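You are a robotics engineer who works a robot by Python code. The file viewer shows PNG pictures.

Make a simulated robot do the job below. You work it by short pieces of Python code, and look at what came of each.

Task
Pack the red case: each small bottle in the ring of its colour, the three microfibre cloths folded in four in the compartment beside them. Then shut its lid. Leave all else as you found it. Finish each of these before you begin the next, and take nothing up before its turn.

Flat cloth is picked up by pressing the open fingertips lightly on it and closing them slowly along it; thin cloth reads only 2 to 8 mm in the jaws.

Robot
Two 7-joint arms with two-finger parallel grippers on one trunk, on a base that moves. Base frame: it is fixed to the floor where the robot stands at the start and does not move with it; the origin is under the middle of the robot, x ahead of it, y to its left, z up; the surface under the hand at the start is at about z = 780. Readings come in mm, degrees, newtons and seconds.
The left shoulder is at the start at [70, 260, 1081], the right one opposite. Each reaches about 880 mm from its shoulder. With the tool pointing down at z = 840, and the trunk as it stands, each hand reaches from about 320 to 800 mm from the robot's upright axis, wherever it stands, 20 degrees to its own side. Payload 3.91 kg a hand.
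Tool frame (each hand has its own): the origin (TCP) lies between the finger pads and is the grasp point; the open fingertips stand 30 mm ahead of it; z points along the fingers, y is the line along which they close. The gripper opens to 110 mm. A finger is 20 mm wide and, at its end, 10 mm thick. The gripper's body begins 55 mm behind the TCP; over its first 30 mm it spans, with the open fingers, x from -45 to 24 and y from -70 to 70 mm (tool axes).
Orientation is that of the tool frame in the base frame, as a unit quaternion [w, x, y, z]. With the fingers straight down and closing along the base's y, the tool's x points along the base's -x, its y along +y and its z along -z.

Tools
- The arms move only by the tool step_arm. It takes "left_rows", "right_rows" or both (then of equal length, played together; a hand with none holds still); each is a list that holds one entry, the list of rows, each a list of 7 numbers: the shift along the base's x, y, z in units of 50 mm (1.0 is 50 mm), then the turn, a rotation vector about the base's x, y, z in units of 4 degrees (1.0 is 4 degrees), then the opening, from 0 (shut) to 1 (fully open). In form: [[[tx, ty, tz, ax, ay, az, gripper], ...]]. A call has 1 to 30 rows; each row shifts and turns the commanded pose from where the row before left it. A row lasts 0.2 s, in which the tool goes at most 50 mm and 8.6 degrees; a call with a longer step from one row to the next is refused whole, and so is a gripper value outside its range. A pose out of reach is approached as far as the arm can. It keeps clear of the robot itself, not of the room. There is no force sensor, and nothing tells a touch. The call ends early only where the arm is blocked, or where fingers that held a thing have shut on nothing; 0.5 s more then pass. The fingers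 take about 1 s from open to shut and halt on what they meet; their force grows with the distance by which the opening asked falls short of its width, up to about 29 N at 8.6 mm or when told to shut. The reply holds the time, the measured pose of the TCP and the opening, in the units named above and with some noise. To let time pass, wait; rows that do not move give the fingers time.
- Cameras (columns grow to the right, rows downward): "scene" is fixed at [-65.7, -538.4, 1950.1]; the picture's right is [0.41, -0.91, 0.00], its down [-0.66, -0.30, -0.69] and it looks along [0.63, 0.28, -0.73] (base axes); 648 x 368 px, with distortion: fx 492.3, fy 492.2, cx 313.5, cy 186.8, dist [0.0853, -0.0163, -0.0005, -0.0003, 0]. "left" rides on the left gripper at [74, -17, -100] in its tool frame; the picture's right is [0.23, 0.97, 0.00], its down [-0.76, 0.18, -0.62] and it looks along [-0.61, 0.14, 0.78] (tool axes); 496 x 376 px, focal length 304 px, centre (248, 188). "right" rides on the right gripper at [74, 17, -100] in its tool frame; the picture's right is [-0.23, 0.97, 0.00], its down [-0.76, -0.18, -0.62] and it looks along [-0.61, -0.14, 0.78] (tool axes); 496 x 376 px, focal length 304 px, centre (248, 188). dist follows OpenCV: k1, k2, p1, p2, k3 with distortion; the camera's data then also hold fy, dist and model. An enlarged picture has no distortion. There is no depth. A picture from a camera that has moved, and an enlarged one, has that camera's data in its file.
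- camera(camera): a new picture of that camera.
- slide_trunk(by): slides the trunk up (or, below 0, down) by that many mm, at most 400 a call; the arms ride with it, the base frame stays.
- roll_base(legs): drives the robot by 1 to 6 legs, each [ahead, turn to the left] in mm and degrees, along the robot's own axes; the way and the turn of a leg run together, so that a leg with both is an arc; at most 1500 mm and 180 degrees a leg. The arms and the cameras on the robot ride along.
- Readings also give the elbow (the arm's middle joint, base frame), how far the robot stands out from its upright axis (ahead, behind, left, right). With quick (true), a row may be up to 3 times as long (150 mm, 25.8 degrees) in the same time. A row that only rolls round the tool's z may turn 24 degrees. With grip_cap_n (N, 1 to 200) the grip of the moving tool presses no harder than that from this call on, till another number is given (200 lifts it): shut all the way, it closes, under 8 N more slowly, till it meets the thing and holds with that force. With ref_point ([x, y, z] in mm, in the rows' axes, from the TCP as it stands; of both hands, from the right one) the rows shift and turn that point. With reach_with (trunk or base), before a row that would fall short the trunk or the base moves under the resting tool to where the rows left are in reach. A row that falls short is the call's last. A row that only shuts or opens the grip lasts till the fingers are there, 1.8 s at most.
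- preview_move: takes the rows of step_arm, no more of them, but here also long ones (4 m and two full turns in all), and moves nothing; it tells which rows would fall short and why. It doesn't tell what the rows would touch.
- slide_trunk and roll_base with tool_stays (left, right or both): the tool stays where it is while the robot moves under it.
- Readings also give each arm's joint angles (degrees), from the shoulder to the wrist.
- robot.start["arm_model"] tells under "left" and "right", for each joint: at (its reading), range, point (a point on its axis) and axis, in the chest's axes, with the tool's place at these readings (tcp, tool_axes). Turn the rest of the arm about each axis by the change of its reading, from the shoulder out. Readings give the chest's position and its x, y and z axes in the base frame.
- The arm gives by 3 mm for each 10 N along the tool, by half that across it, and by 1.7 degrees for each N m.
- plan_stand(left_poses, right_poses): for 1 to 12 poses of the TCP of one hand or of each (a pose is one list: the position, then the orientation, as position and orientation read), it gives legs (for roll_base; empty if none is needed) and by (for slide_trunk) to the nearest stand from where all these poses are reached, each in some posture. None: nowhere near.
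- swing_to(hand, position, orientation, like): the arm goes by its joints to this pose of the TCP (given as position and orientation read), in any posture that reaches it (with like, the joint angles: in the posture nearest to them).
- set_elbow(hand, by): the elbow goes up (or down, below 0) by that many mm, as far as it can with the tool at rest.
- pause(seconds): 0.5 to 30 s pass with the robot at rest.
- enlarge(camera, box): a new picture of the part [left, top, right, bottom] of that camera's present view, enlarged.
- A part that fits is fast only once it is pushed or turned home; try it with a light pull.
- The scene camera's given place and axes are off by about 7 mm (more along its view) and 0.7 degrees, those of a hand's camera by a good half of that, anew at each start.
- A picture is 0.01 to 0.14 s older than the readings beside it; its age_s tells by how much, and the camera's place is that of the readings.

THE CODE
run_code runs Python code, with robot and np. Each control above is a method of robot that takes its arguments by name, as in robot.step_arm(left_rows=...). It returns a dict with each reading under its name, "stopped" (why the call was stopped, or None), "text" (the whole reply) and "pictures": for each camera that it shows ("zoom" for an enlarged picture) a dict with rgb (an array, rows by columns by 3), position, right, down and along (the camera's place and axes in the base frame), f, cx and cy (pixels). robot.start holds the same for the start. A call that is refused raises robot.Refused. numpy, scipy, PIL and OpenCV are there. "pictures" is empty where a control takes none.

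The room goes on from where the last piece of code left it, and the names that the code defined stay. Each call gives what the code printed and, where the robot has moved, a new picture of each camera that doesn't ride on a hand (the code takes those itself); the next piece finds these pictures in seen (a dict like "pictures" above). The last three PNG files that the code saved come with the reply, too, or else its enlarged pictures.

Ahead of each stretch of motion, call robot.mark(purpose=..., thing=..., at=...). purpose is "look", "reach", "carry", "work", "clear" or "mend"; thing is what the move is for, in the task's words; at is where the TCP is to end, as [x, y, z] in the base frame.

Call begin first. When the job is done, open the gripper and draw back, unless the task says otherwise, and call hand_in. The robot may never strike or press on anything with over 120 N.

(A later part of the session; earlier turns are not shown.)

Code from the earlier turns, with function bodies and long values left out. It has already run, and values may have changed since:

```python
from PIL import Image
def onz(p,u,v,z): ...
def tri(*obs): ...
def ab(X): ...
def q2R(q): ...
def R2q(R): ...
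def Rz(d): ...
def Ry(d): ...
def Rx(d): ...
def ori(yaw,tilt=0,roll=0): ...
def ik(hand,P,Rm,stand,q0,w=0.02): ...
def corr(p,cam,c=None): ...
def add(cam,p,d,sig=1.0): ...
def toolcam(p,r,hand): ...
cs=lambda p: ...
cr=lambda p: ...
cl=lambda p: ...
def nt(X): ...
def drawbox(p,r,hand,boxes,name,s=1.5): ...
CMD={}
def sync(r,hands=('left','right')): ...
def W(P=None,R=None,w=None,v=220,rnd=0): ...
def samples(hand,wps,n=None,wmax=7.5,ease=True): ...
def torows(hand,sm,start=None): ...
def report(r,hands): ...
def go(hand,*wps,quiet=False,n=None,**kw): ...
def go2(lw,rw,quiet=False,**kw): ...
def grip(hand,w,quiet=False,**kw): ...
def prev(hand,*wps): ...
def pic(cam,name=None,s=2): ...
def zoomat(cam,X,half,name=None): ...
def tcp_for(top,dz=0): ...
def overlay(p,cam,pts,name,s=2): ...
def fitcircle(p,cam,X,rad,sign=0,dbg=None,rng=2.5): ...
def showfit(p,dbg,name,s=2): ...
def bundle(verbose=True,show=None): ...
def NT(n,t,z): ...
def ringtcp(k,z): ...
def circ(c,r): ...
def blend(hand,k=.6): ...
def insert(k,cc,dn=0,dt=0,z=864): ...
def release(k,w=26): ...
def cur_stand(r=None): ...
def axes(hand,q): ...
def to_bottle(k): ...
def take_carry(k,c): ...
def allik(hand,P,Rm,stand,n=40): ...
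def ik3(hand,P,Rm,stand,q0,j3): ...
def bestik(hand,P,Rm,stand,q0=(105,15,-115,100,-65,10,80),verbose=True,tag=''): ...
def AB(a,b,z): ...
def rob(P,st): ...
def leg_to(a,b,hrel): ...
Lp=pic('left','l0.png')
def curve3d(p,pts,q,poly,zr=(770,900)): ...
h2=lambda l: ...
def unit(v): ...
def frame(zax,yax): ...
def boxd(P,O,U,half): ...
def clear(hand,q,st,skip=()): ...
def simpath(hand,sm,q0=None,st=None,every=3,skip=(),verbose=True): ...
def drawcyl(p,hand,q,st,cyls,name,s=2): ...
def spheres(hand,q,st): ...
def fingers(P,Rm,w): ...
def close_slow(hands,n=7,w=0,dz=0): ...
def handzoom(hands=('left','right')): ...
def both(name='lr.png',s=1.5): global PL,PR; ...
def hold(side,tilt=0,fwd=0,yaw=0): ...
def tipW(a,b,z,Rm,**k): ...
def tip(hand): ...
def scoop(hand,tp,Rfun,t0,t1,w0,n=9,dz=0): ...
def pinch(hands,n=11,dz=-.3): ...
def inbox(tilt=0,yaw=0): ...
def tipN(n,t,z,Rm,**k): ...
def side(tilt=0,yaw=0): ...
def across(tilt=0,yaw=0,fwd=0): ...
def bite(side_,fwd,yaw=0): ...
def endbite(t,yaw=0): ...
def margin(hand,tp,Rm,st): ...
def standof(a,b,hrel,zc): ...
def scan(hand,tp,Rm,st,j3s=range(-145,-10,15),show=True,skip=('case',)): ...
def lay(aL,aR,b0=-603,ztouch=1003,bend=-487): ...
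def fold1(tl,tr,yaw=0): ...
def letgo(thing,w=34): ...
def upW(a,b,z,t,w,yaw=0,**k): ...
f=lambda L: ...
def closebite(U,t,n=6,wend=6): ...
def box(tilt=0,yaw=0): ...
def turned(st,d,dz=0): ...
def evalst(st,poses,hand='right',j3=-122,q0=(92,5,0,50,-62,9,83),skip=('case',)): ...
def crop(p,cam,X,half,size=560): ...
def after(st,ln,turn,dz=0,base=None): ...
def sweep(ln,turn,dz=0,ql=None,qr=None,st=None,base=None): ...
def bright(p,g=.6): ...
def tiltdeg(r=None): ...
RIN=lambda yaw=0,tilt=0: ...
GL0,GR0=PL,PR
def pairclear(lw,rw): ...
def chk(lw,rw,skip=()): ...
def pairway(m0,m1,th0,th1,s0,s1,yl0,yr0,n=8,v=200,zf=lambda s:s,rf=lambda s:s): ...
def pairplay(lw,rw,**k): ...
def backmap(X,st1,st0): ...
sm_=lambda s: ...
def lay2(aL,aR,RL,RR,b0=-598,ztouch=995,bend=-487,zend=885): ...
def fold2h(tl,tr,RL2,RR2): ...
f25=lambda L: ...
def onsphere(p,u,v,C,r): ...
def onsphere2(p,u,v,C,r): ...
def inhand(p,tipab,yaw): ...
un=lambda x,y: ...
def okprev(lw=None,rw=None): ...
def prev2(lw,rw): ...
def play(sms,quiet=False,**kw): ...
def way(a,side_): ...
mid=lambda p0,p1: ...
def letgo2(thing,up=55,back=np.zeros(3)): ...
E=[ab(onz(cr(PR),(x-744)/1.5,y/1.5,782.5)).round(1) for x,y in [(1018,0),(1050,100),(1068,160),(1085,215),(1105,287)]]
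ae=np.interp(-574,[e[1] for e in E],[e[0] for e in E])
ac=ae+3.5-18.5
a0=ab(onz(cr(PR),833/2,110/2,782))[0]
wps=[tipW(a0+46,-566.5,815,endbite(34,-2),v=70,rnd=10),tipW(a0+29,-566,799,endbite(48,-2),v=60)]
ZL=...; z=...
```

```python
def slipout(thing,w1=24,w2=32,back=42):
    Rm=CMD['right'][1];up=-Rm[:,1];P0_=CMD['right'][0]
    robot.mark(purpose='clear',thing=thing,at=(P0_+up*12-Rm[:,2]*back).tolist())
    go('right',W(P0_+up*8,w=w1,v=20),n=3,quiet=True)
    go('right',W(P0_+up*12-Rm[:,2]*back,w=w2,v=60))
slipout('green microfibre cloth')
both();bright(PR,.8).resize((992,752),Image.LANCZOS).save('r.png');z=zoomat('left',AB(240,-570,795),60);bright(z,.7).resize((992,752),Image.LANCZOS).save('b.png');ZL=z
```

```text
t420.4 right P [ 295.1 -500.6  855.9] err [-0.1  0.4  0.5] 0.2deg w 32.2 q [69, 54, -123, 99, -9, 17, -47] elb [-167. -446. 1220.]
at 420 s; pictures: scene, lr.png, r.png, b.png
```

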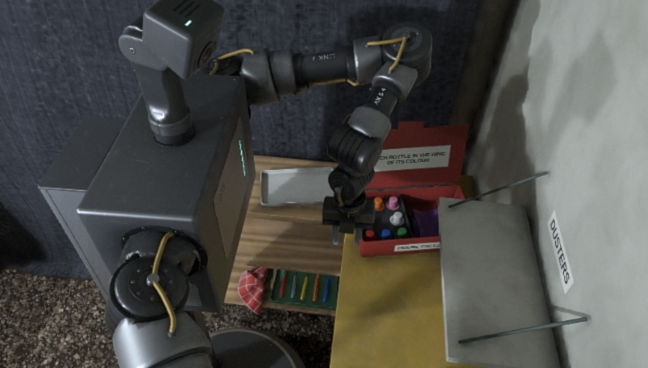

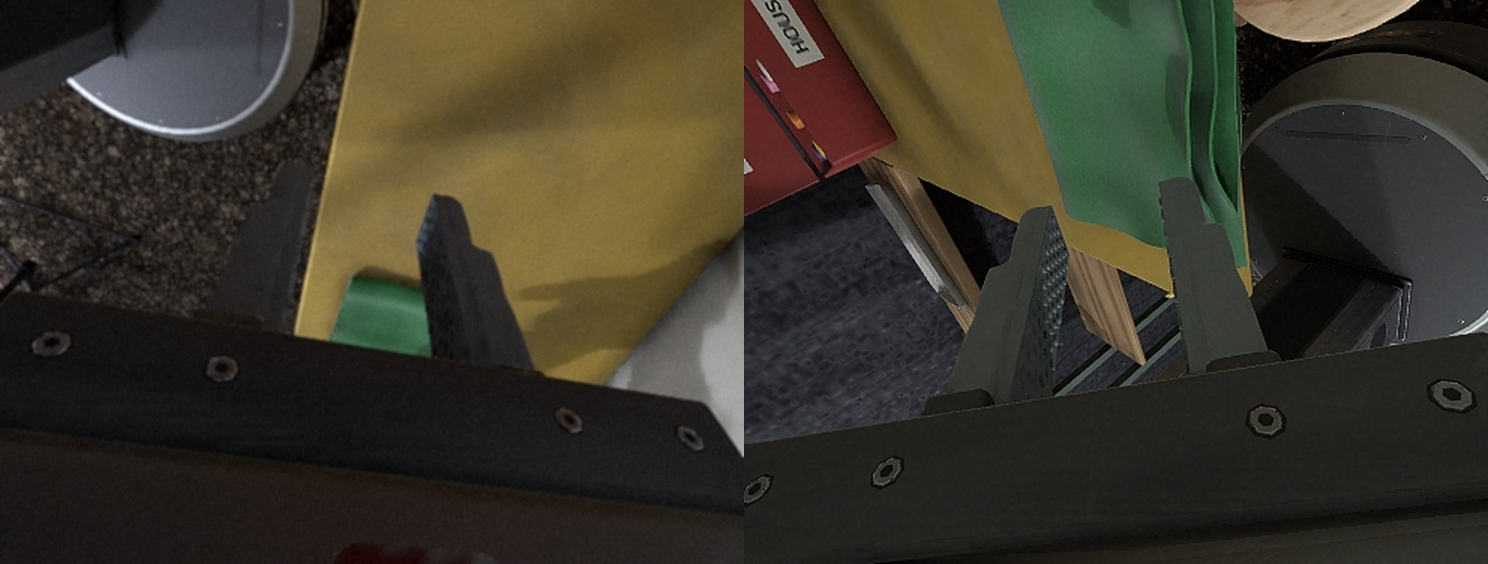

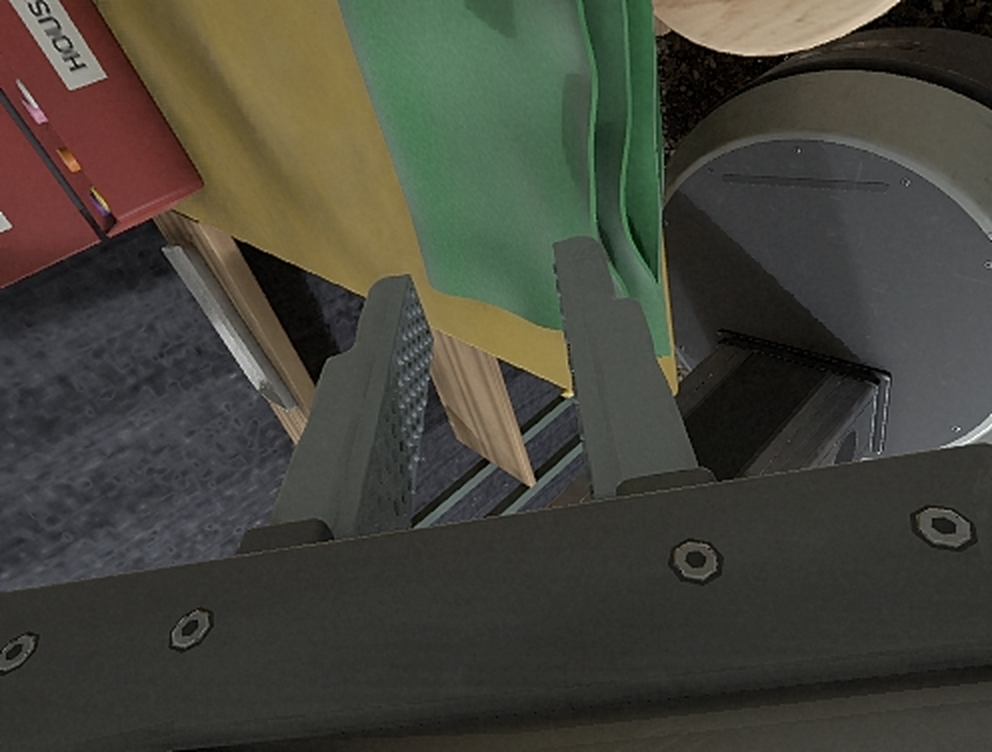

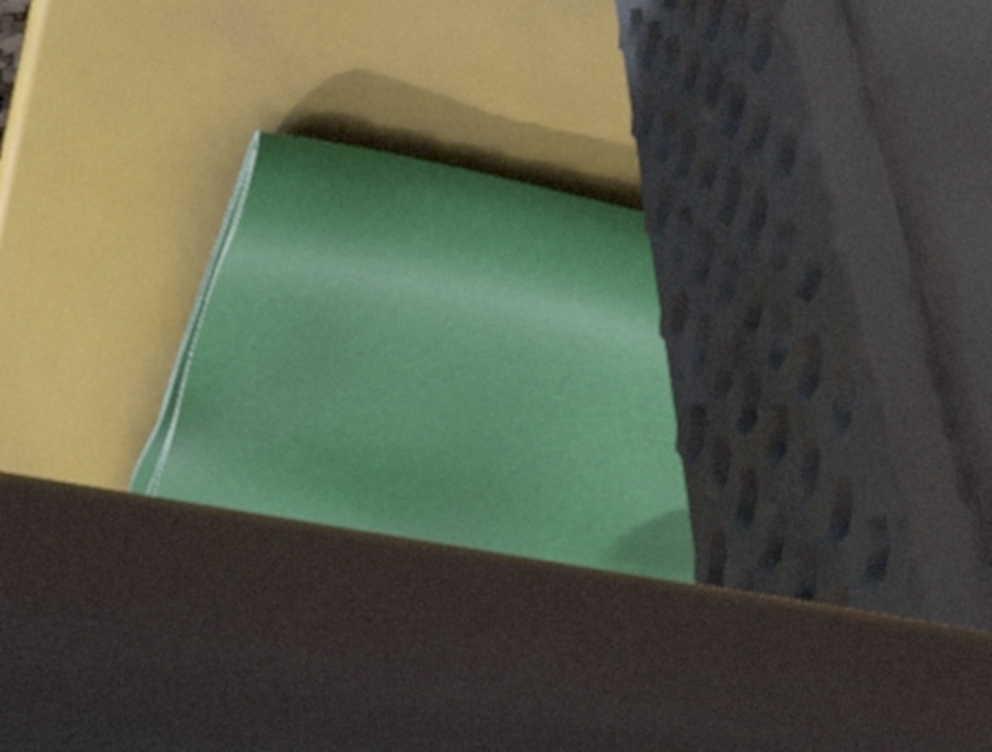

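```python
Pa=PR
wps=[upW(197,-568,830,45,72,-2,v=70,rnd=10),upW(195,-568,785,46,72,-2,v=60,rnd=3),upW(175,-567.3,785,57,70,-2,v=40)]
sm=samples('right',wps);print(np.array([ab(P+29*R_[:,2]+R_[:,1]*g*55) for P,R_,g in sm]).round()[:,[0,2]].tolist())
if okprev(None,wps):
    robot.mark(purpose='work',thing='green microfibre cloth',at=wps[-1]['P'].tolist())
    go('right',*wps);both();z=robot.enlarge(camera='right',box=[80,0,400,242])['pictures']['zoom'];bright(z,.8).resize((992,752),Image.LANCZOS).save('a.png')
```

```text
[[150.0, 815.0], [148.0, 796.0], [145.0, 778.0], [146.0, 767.0], [146.0, 756.0], [145.0, 744.0], [144.0, 733.0], [142.0, 730.0], [139.0, 728.0], [137.0, 726.0]]
every row is in reach
t423.6 right P [ 288.4 -504.9  771.9] err [ 0.6 -0.3  0.5] 0.3deg w 69.5 q [52, 47, -118, 76, 3, 35, -50] elb [-132. -436. 1140.]
at 424 s; pictures: scene, lr.png, a.png
```

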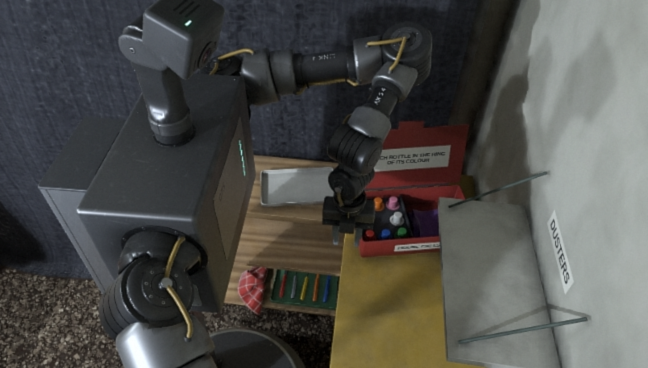

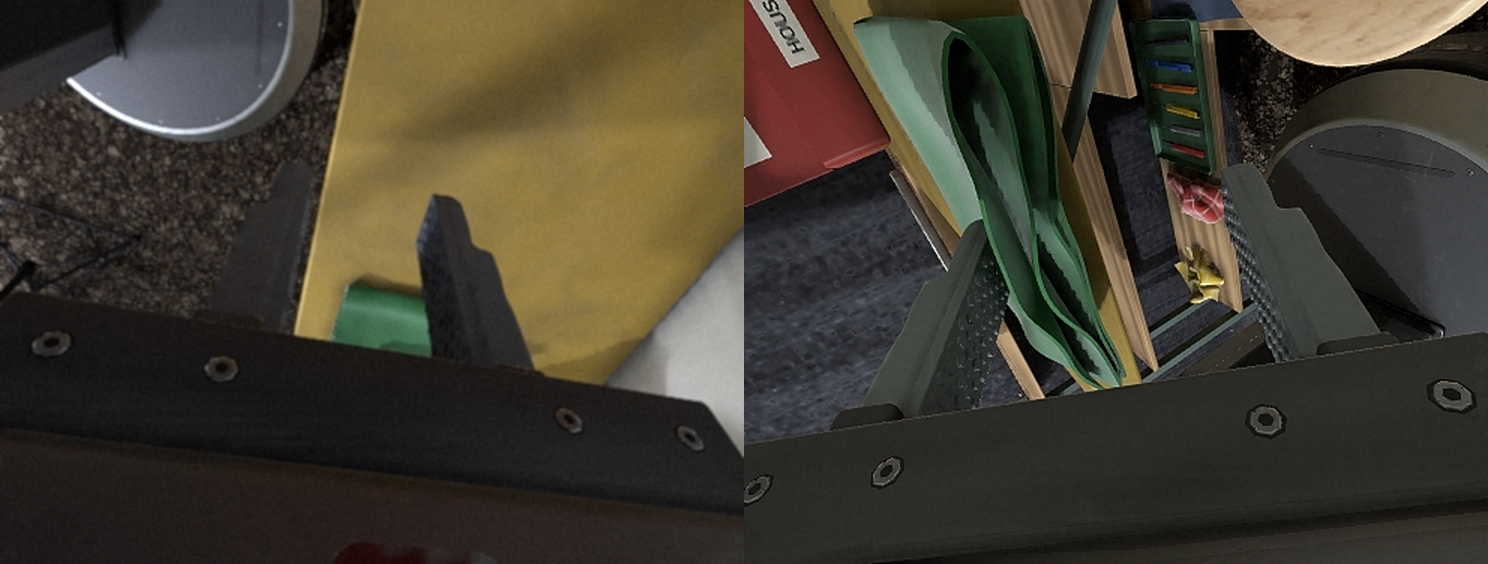

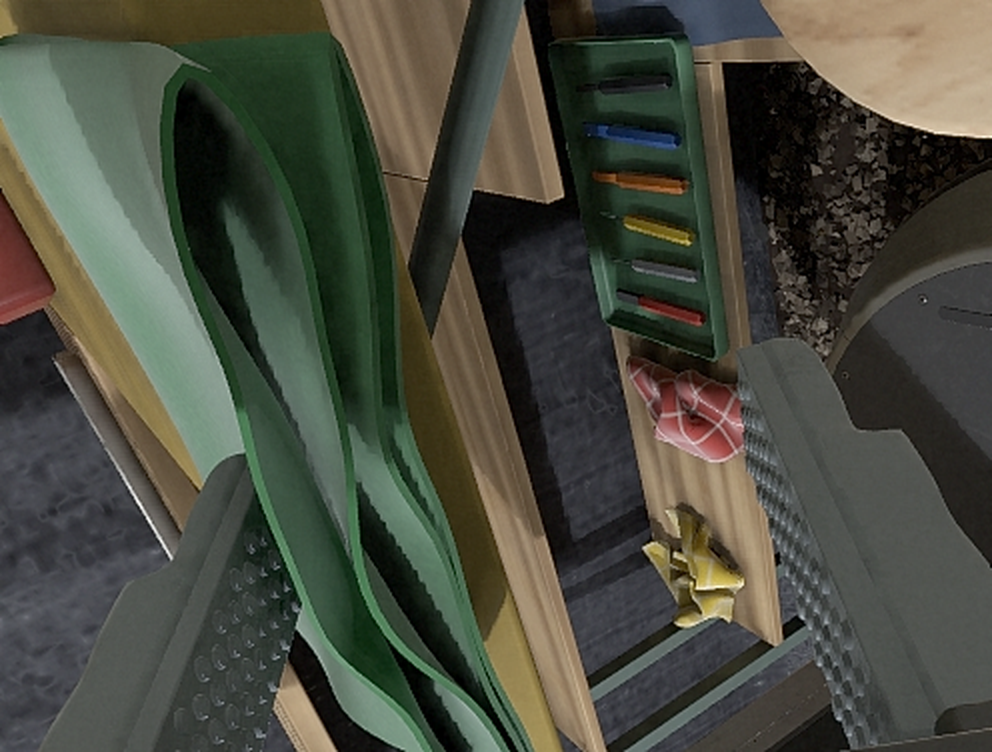

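```python
def closebite(U,t,yaw=0,n=6,wend=6):
    P0_,R0_,g0=CMD['right'];w0=g0*110;Rm=endbite(t,yaw);U0=P0_+29*R0_[:,2]-R0_[:,1]*w0/2;U1=AB(*U);sm=[]
    for i in range(1,n+1):
        s=i/n;w=w0*(1-s);Uc=U0+s*(U1-U0)
        sm.append((Uc+Rm[:,1]*max(w,wend)/2-29*Rm[:,2],Rm,w/110))
    sm.append(sm[-1]);return play({'right':sm})
robot.mark(purpose='reach',thing='green microfibre cloth',at=upW(172,-567,786,57,6)['P'].tolist())
closebite((172.5,-567.2,786),57,-2)
z=robot.enlarge(camera='right',box=[80,0,400,242])['pictures']['zoom'];bright(z,.8).resize((992,752),Image.LANCZOS).save('a.png')
```

```text
t425.1 right P [ 302.6 -501.   799.2] err [ 0.4 -0.2 -0.1] 0.3deg w 5.8 q [56, 49, -118, 83, 1, 30, -50] elb [-142. -439. 1158.]
at 425 s; pictures: scene, a.png
```

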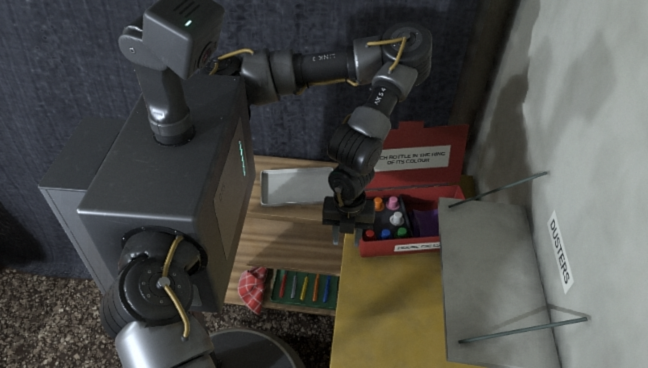

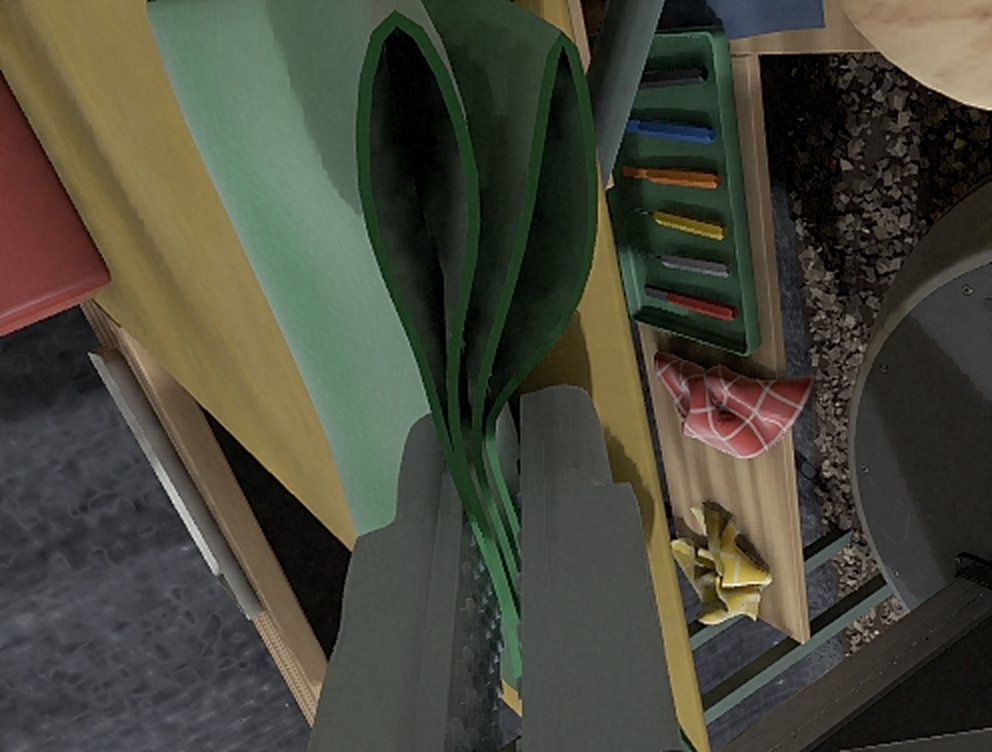

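```python
st0=cur_stand()
wps=[tipW(192,-563,842,endbite(30,-2),v=110,rnd=25),tipW(228,-545,910,Rz(-30)@across(0),v=130,rnd=30),tipW(255,-535,993,Rz(-78)@across(0),v=130)]
qr=simpath('right',samples('right',wps),skip=('table',))
poses=[(NT(575,-895,975),box(10)),(NT(575,-930,890),box(18)),(NT(575,-855,812),box(15))]
for ln,tn in [(0,46),(0,50),(-25,52),(-40,54)]:
    st=after(st0,ln,tn);print(ln,tn,ab(np.array([st[0],st[1],0])).round(),round(st[2]-16.6),sweep(ln,tn,0,None,qr),evalst(st,poses,j3=-120))
print(okprev(None,wps))
```

```text
right rows 17 end q [ 101.   17. -114.  127.  -67.   -3.   97.] elb [  46. -584. 1382.] err 0.0 [(68, 'wallshelf', 'cam', 9), (89, 'rod2', 'J5', 7), (207, 'wall', 'cam', 0)]
0 46 [ 372. -138.    0.] -42 [(43, 'back', 'elbow'), (67, 'wallshelf', 'housing')] ((48, 'wallshelf', 'fore'), 17, 33)
0 50 [ 372. -138.    0.] -38 [(39, 'back', 'elbow'), (68, 'wallshelf', 'housing')] ((43, 'wallshelf', 'fore'), 17, 46)
-25 52 [ 361. -116.    0.] -36 [(50, 'back', 'elbow'), (74, 'wallshelf', 'housing')] ((49, 'wallshelf', 'fore'), 17, 39)
-40 54 [ 354. -104.    0.] -34 [(55, 'back', 'elbow'), (77, 'wallshelf', 'housing')] ((52, 'wallshelf', 'fore'), 17, 36)
every row is in reach
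True
at 425 s; pictures: scene
```

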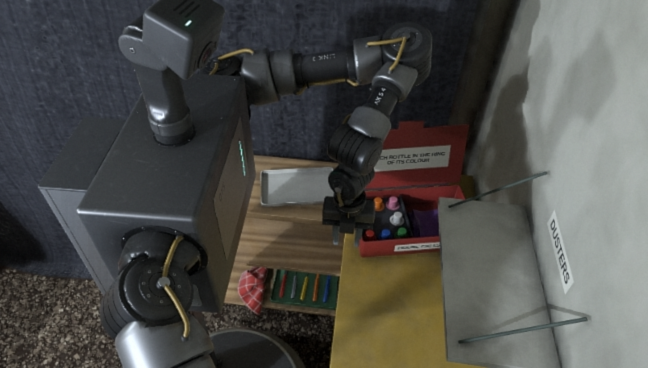

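```python
robot.mark(purpose='carry',thing='green microfibre cloth',at=NT(572,-851,842).tolist())
r=go('right',*wps);s_=sweep(-30,55);print(s_)
if r['right_width']>4 and min(s_[0][0],s_[1][0])>35:
    ST=robot.roll_base(legs=[[-30,55]]);sync(ST);print(tiltdeg(),ab(np.r_[ST['robot x, y, heading'][:2],0]),ST['robot x, y, heading'][2]-16.6,tip('left'),tip('right'),ST['right_width'])
both()
```

```text
t428.9 right P [ 398.1 -439.9 1022.6] err [ 0.9 -0.   0.6] 0.2deg w 4.3 q [102, 16, -115, 127, -66, -3, 97] elb [  48. -584. 1385.]
[(51, 'back', 'elbow'), (75, 'wallshelf', 'housing')]
[ 0. -0.] [ 363.2 -109.6    0. ] -34.2 [ 704.2 -225.  1015.3] [ 613.1 -441.7  993.3] 4.3
at 433 s; pictures: scene, lr.png
```

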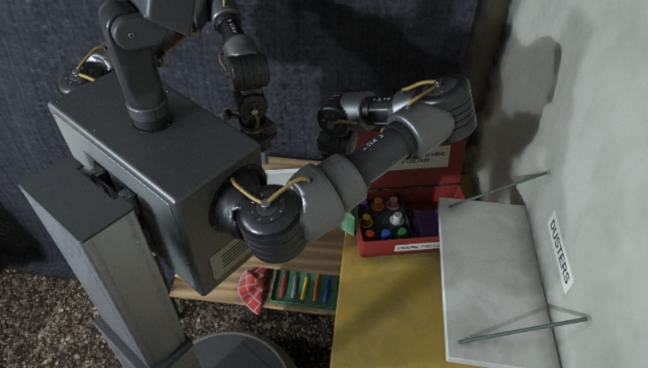

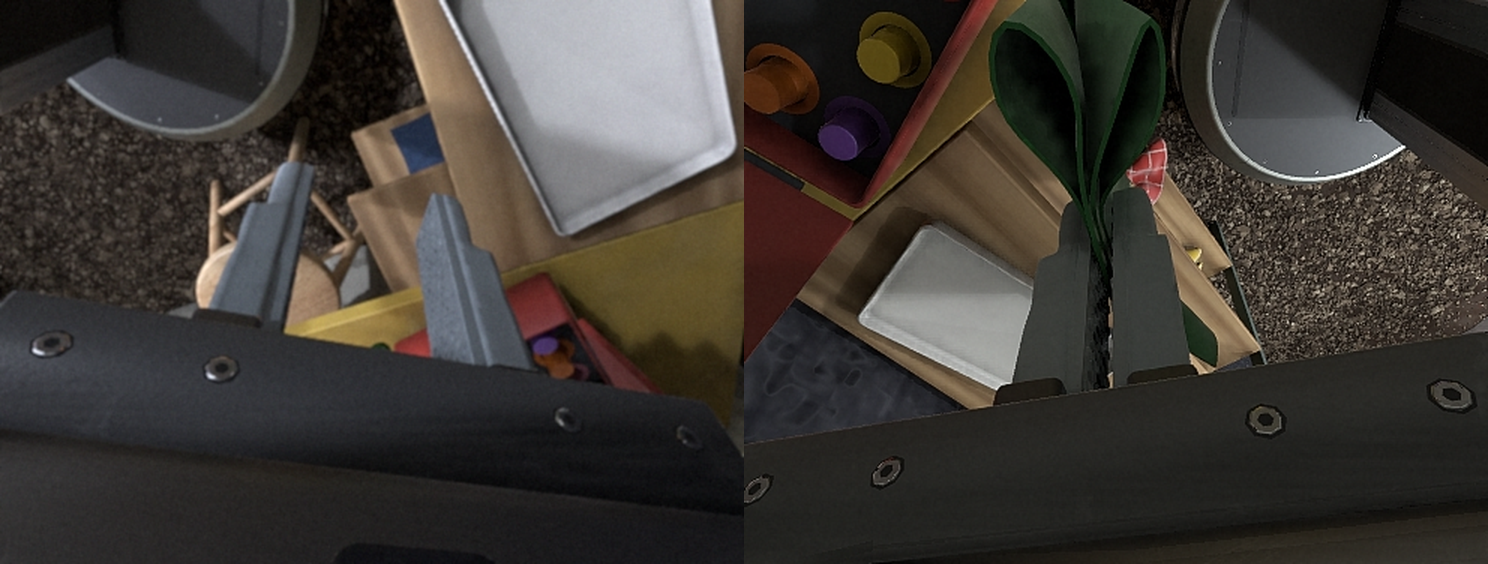

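```python
wps=[tipN(565,-720,992,box(3,-6),v=200,rnd=60),tipN(573,-893,965,box(10),v=150)]
simpath('right',samples('right',wps))
if okprev(None,wps):
    go('right',*wps);print(tiltdeg());both();bright(PR,.7).resize((992,752),Image.LANCZOS).save('r.png');z=zoomat('scene',NT(573,-893,900),50);bright(z,.7).save('z.png');ZS=z
```

```text
right rows 15 end q [  96.   17. -128.   59.  -61.   13.   89.] elb [ 529. -647. 1344.] err 0.0 [(65, 'wallshelf', 'cam', 11), (79, 'rod1', 'cam', 11), (79, 'wall', 'housing', 14), (101, 'tab', 'housing', 12)]
every row is in reach
t437.4 right P [ 935.2 -492.8  993.2] err [ 0.1 -0.5 -0.4] 0.3deg w 4.3 q [96, 18, -126, 58, -62, 12, 88] elb [ 528. -648. 1341.]
[0. 0.]
at 438 s; pictures: scene, lr.png, r.png, z.png
```

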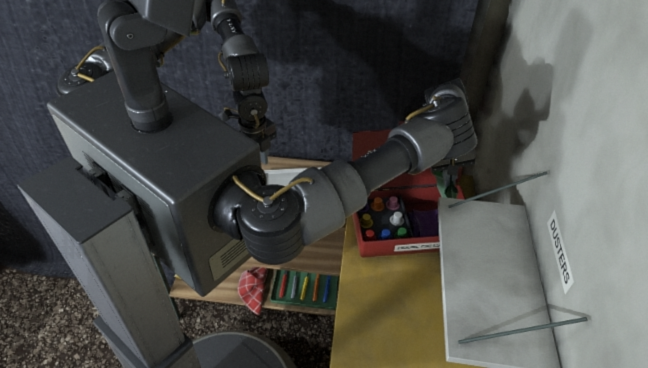

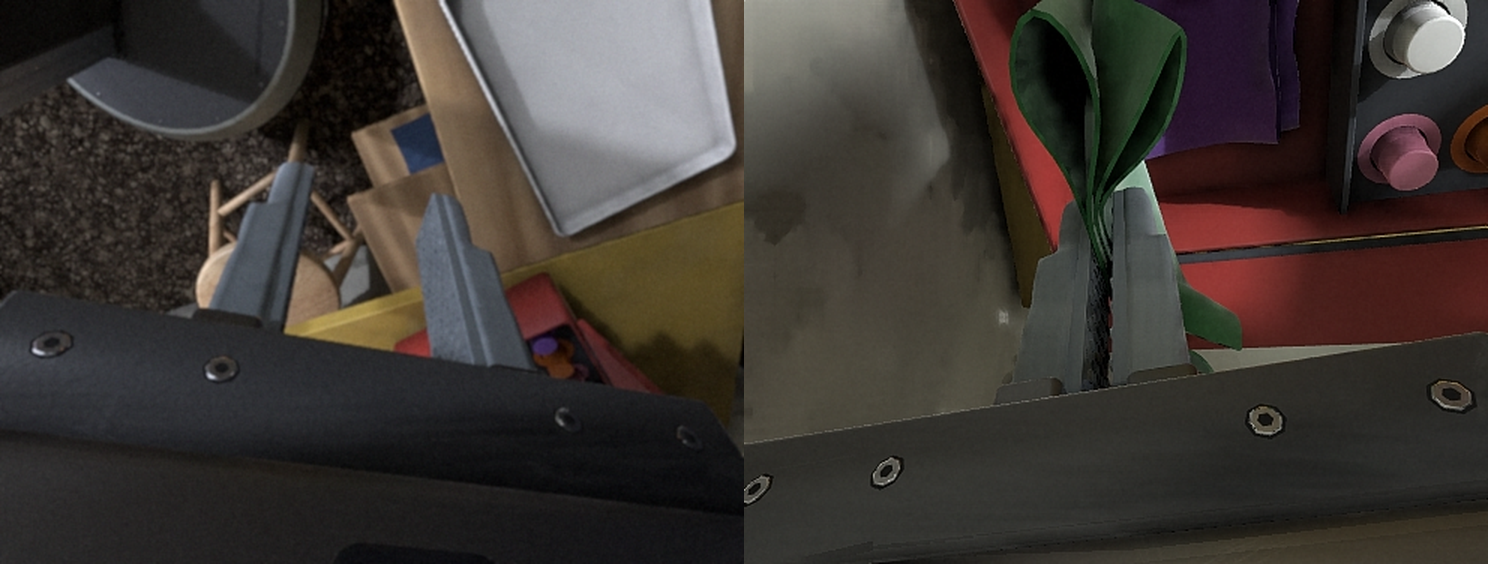

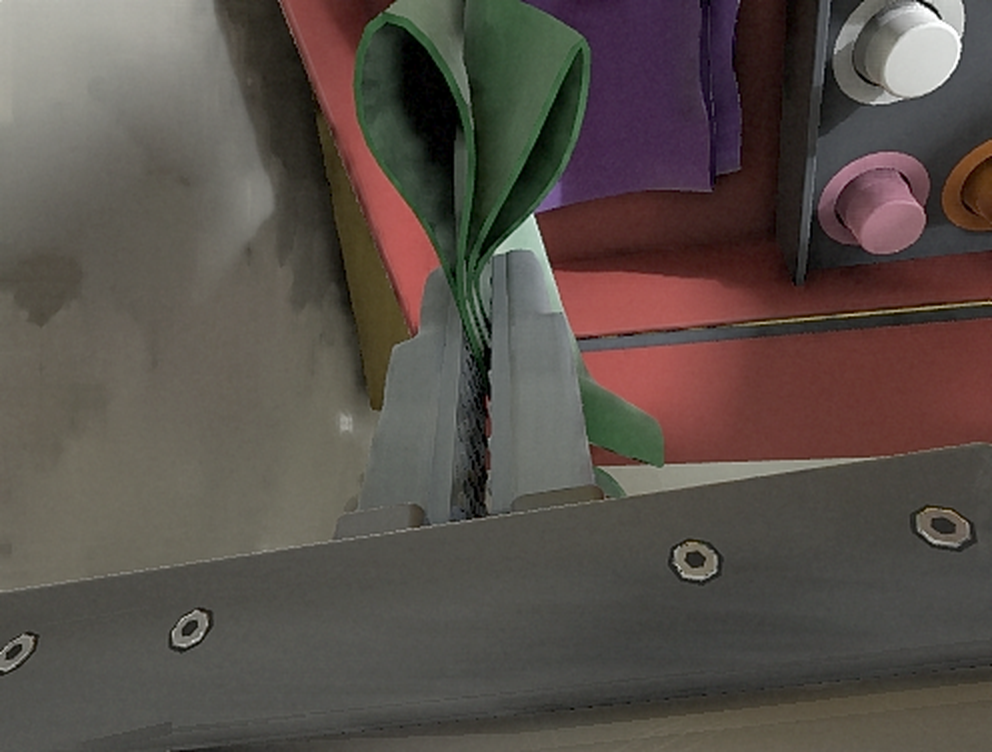

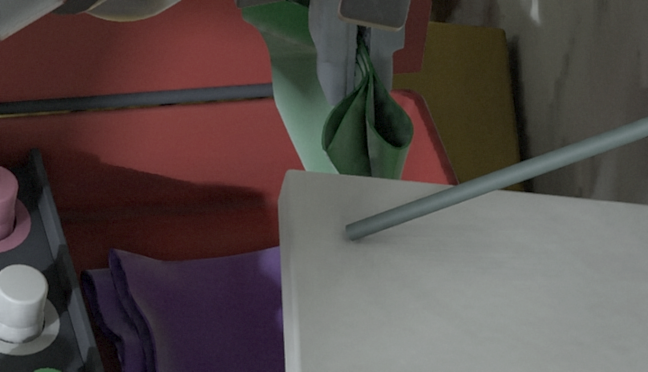

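```python
blend('right',1.)
print('purple top corner',nt(tri((cr(PR),710/2,190/2),(cs(ZS),111,250))[0]),'bottom corner',nt(tri((cr(PR),741/2,171/2),(cs(ZS),81,271))[0]))
print('green loose corner',nt(tri((cr(PR),662/2,465/2),(cs(ZS),240,5))[0]))
wps=[tipN(572,-934,903,box(18),v=90,rnd=12),tipN(572,-906,886,box(19),v=60,rnd=12),tipN(572,-872,858,box(20),v=60,rnd=12),tipN(572,-853,832,box(20),v=60,rnd=8),tipN(572,-845,816,box(18),v=50)]
simpath('right',samples('right',wps),skip=('case',))
if okprev(None,wps):
    go('right',*wps);print(tiltdeg());both();bright(PR,.7).resize((992,752),Image.LANCZOS).save('r.png');z=zoomat('scene',NT(573,-860,830),50);bright(z,.7).save('z.png')
```

```text
purple top corner [ 633.  -828.2  794.2] bottom corner [ 628.8 -813.7  786.1]
green loose corner [ 621.8 -856.1  971.5]
right rows 16 end q [  81.   13. -129.   60.  -52.   -7.   97.] elb [ 542. -622. 1243.] err 0.0 [(55, 'lid', 'housing', 15), (57, 'wall', 'housing', 3), (61, 'wallshelf', 'fore', 15), (69, 'rod1', 'fore', 15)]
every row is in reach
t441.6 right P [ 908.8 -447.4  843.7] err [0.1 0.2 0.1] 0.3deg w 4.3 q [78, 15, -119, 59, -56, -12, 91] elb [ 531. -629. 1228.]
[ 0. -0.]
at 442 s; pictures: scene, lr.png, r.png, z.png
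```

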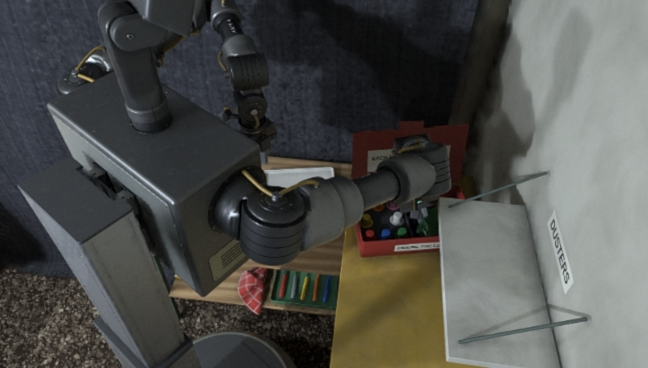

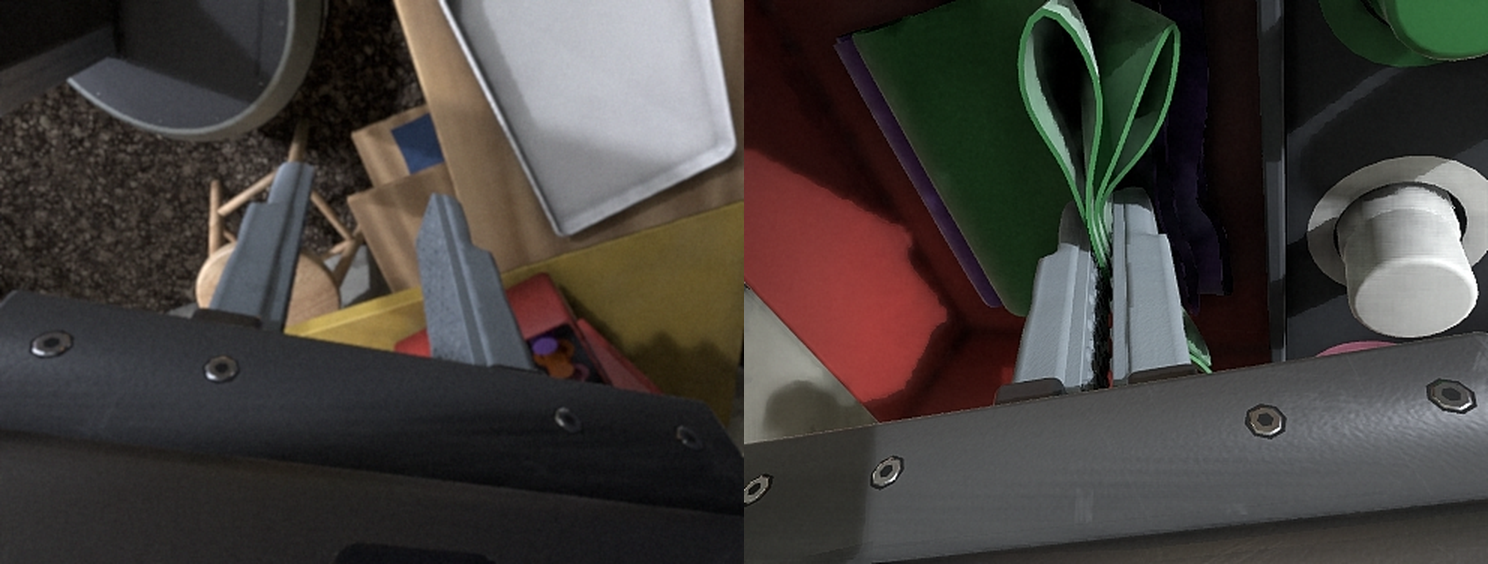

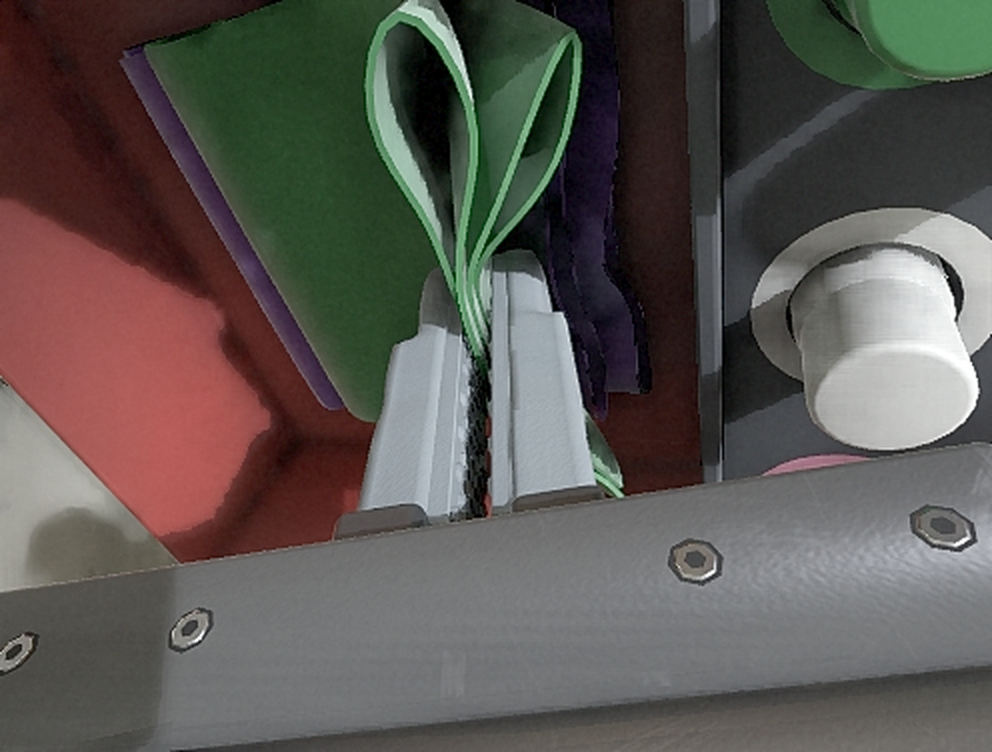

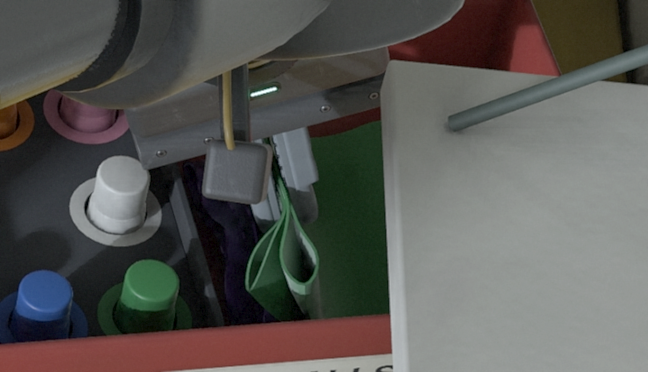

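```python
w1=tipN(572,-841,810,box(12),w=24,v=20);w2=tipN(572,-834,860,box(6),w=24,v=80)
robot.mark(purpose='clear',thing='green microfibre cloth',at=w2['P'].tolist())
go('right',w1,n=3,quiet=True);go('right',w2);both();bright(PR,.7).resize((992,752),Image.LANCZOS).save('r.png');z=zoomat('scene',NT(573,-860,830),50);bright(z,.7).save('z.png');ZS=z
```

```text
t444.2 right P [ 906.3 -443.   889.3] err [0.  0.2 0.5] 0.4deg w 24.4 q [82, 17, -117, 58, -61, 3, 87] elb [ 526. -642. 1260.]
at 444 s; pictures: scene, lr.png, r.png, z.png
```

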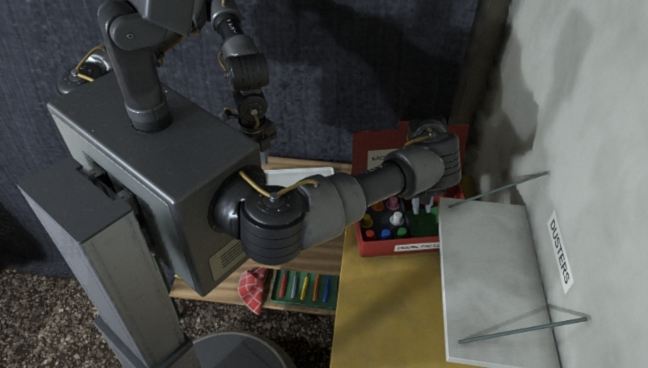

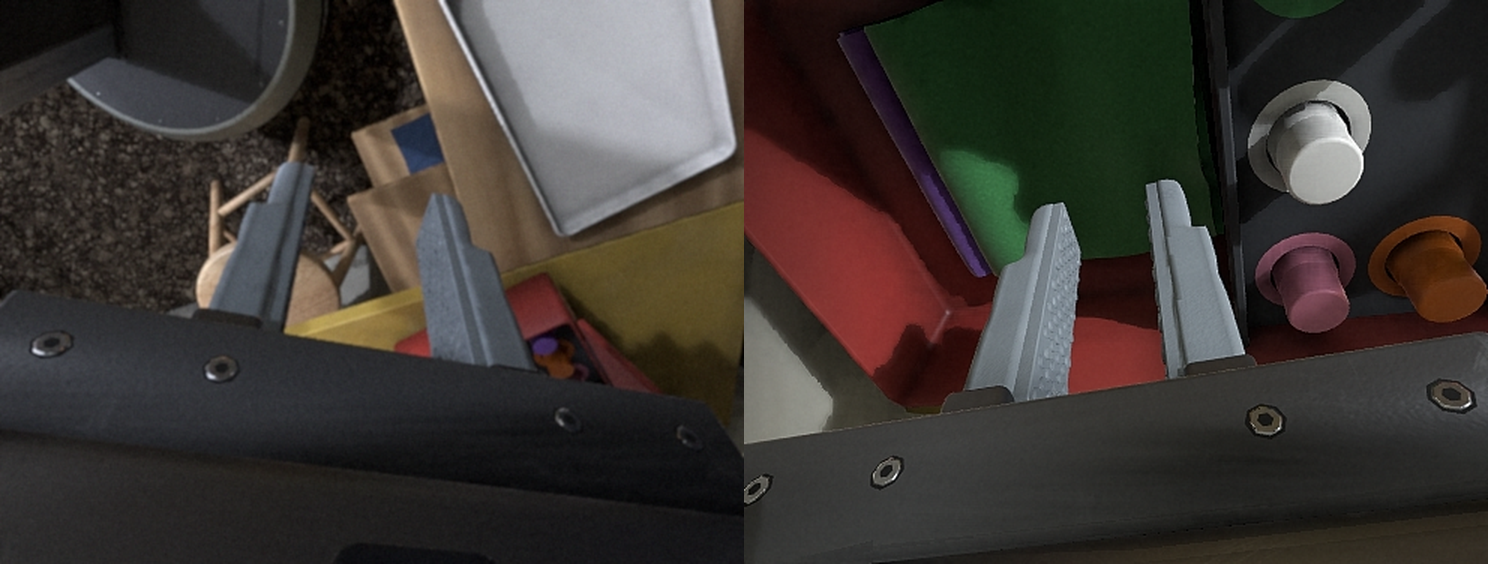

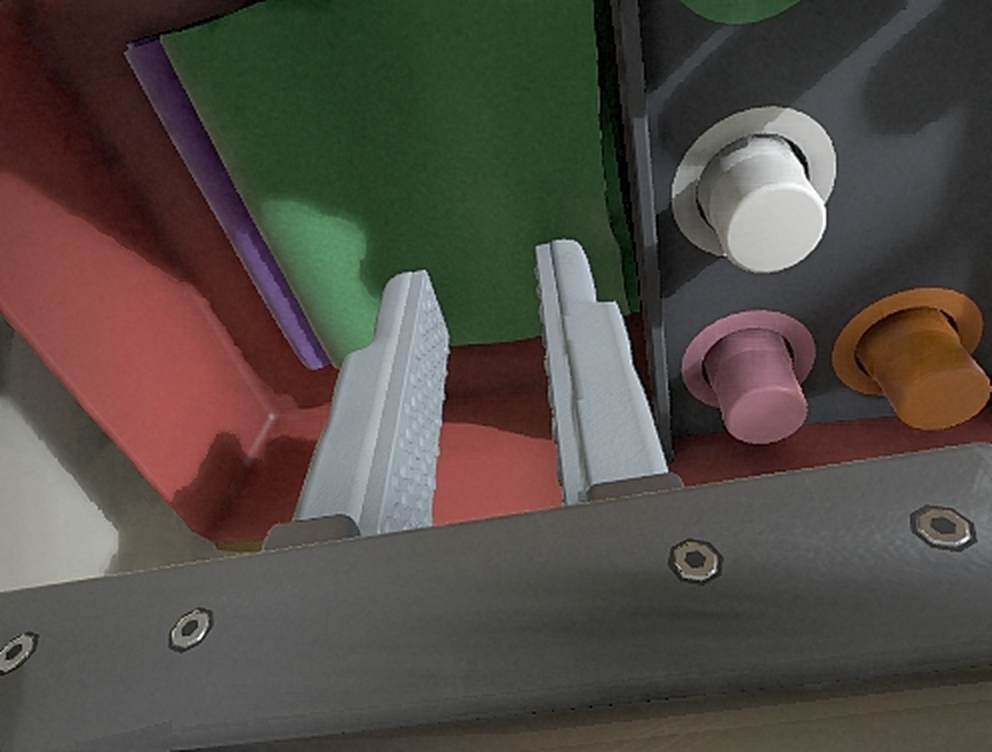

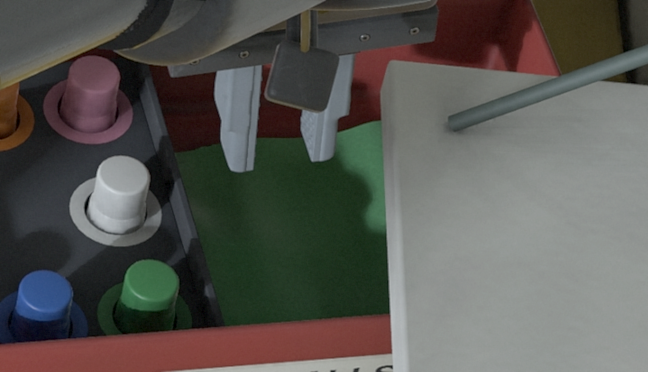

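```python
print('tripod foot',ab(onz(cl(Lp),96,157,0)).round(),'mosaic',[ab(onz(cr(GR0),(x-744)/1.5,y/1.5,0)).round() for x,y in [(750,280),(930,395),(785,318)]])
WP=[('left',(815,315,781),hold('left',0,0,90),(90,10,0,90,-55,0,100)),('left',(815,415,795),hold('left',0,0,90),(90,10,0,90,-55,0,100)),('right',(826,203,781),hold('right',0,0,90),(80,0,0,90,-55,0,110)),('right',(800,150,1000),hold('right',0,0,90),(110,0,0,100,-55,0,110))]
def evalwp(st,WP):
    o=[]
    for hand,tp,Rm,q0 in WP:
        q,e,m,pts=ik3(hand,AB(*tp)-29*Rm[:,2],Rm,st,np.array(q0,float),-120);o.append((round(e),round(m),round(q[3]),round(q[6]),clear(hand,q,st,('shelf',))[0][:2]))
    return o
for a_,b_,h in [(380,42,26),(360,60,25),(380,100,20),(360,120,15),(400,120,15),(380,160,10)]:
    print(a_,b_,h,evalwp(standof(a_,b_,h,1321),WP))
```

```text
tripod foot [-361.  -22.    0.] mosaic [array([ 395., 1153.,    0.]), array([-265.,  940.,    0.]), array([ 233., 1169.,    0.])]
380 42 26 [(0, 23, 68, 45, (128, 'back')), (0, 27, 67, 35, (128, 'back')), (0, 24, 78, 104, (74, 'back')), (0, 26, 117, 131, (43, 'back'))]
360 60 25 [(0, 20, 63, 45, (128, 'back')), (0, 27, 63, 35, (128, 'back')), (0, 26, 77, 100, (88, 'back')), (0, 25, 116, 126, (58, 'back'))]
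380 100 20 [(0, 24, 75, 56, (128, 'back')), (0, 27, 78, 47, (128, 'back')), (0, 26, 82, 100, (75, 'back')), (0, 23, 121, 127, (52, 'back'))]
360 120 15 [(0, 26, 75, 59, (127, 'back')), (0, 27, 80, 50, (128, 'back')), (0, 23, 76, 93, (110, 'back')), (0, 26, 115, 119, (87, 'back'))]
400 120 15 [(0, 27, 86, 64, (120, 'back')), (0, 27, 90, 55, (123, 'back')), (0, 22, 83, 100, (73, 'back')), (0, 22, 122, 127, (52, 'back'))]
380 160 10 [(0, 27, 84, 69, (120, 'back')), (0, 27, 91, 61, (121, 'back')), (0, 23, 81, 92, (102, 'back')), (0, 25, 119, 118, (85, 'back'))]
at 444 s; pictures: none, as the robot has not moved
```

```python
w1=tipN(565,-812,950,box(4,3),v=160,rnd=40);w2=tipN(548,-700,992,box(0,8),w=36,v=220,rnd=50);w3=tipW(650,-447,1000,hold('right',0,0,28),v=200)
qr=simpath('right',samples('right',[w1,w2,w3]))
def sweeplegs(legs,ql=None,qr=None):
    st=cur_stand();base=list(ST['robot x, y, heading']);out=[]
    for ln,tn in legs:
        out.append(sweep(ln,tn,0,ql,qr,st,base));st=after(st,ln,tn,0,base)
        t=np.radians(tn);ch=ln*(np.sin(t/2)/(t/2) if abs(t)>1e-6 else 1);h=np.radians(base[2])+t/2;base=[base[0]+ch*np.cos(h),base[1]+ch*np.sin(h),base[2]+tn]
        print('  leg',ln,tn,ab(np.array([base[0],base[1],0])).round(),round(base[2]-16.6),out[-1])
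    return min(min(o[0][0],o[1][0]) for o in out),st
LEGS=[[-265,76],[300,-14]]
c_,stW=sweeplegs(LEGS,None,qr);print(evalwp(stW,WP))
if okprev(None,[w1,w2,w3]):
    robot.mark(purpose='clear',thing='green microfibre cloth',at=w3['P'].tolist())
    go('right',w1,w2,w3);z=zoomat('scene',NT(573,-860,830),50);bright(z,.7).save('z.png');sweeplegs(LEGS)
```

```text
right rows 10 end q [  96.   17. -104.  118.  -77.   -1.  128.] elb [ 533. -642. 1351.] err 0.0 [(57, 'wallshelf', 'cam', 3), (74, 'rod1', 'cam', 3), (77, 'lid', 'housing', 0), (115, 'tab', 'housing', 4)]
  leg -265 76 [ 118. -126.    0.] 42 [(50, 'back', 'elbow'), (129, 'lid', 'housing')]
  leg 300 -14 [364.  45.   0.] 28 [(308, 'back', 'housing'), (32, 'back', 'elbow')]
[(0, 18, 58, 40, (128, 'back')), (0, 27, 58, 30, (128, 'back')), (0, 27, 77, 103, (79, 'back')), (0, 24, 117, 129, (47, 'back'))]
every row is in reach
t446.7 right P [ 750.6 -242.4 1029.5] err [-0.   0.3  0.5] 0.3deg w 34.4 q [101, 15, -112, 119, -69, 1, 129] elb [ 538. -632. 1383.]
  leg -265 76 [ 118. -126.    0.] 42 [(50, 'back', 'elbow'), (129, 'lid', 'housing')]
  leg 300 -14 [364.  45.   0.] 28 [(308, 'back', 'housing'), (37, 'back', 'elbow')]
at 447 s; pictures: scene, z.png
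```

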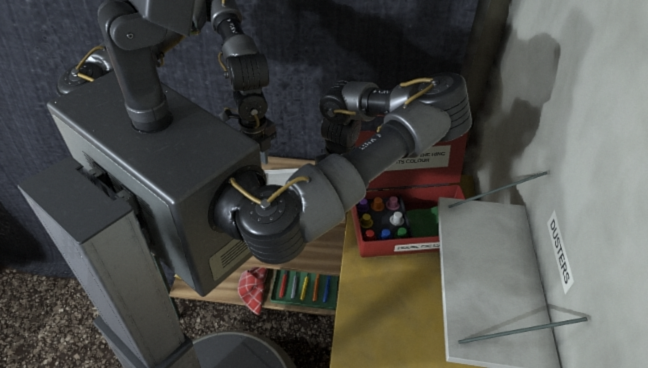

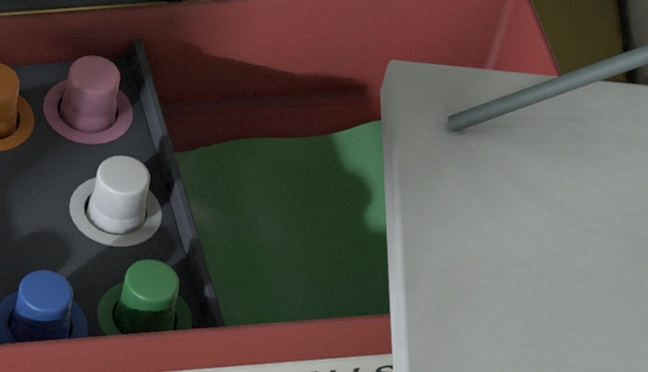

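```python
robot.mark(purpose='reach',thing='white microfibre cloth',at=AB(815,315,810).tolist())
LEGS=[[-285,84],[312,-24]];c_,stW=sweeplegs(LEGS);print(evalwp(stW,WP))
if c_>=45:
    ST=robot.roll_base(legs=LEGS);sync(ST);print(ST['stopped'],tiltdeg(),ab(np.r_[ST['robot x, y, heading'][:2],0]),ST['robot x, y, heading'][2]-16.6,tip('left'),tip('right'),ab(np.array(ST['right_elbow'])));both()
```

```text
leg -285 84 [ 106. -145.    0.] 50 [(50, 'back', 'elbow'), (129, 'lid', 'housing')]
  leg 312 -24 [350.  45.   0.] 26 [(313, 'back', 'housing'), (54, 'back', 'elbow')]
[(0, 19, 57, 40, (128, 'back')), (0, 27, 56, 30, (128, 'back')), (0, 25, 72, 99, (101, 'back')), (0, 25, 113, 125, (66, 'back'))]
None [-0.   0.1] [356.7  45.2   0. ] 24.5 [ 631.3  278.  1015.4] [ 791.9  115.4 1000.6] [ 892.3  -80.3 1382. ]
at 453 s; pictures: scene, lr.png
```

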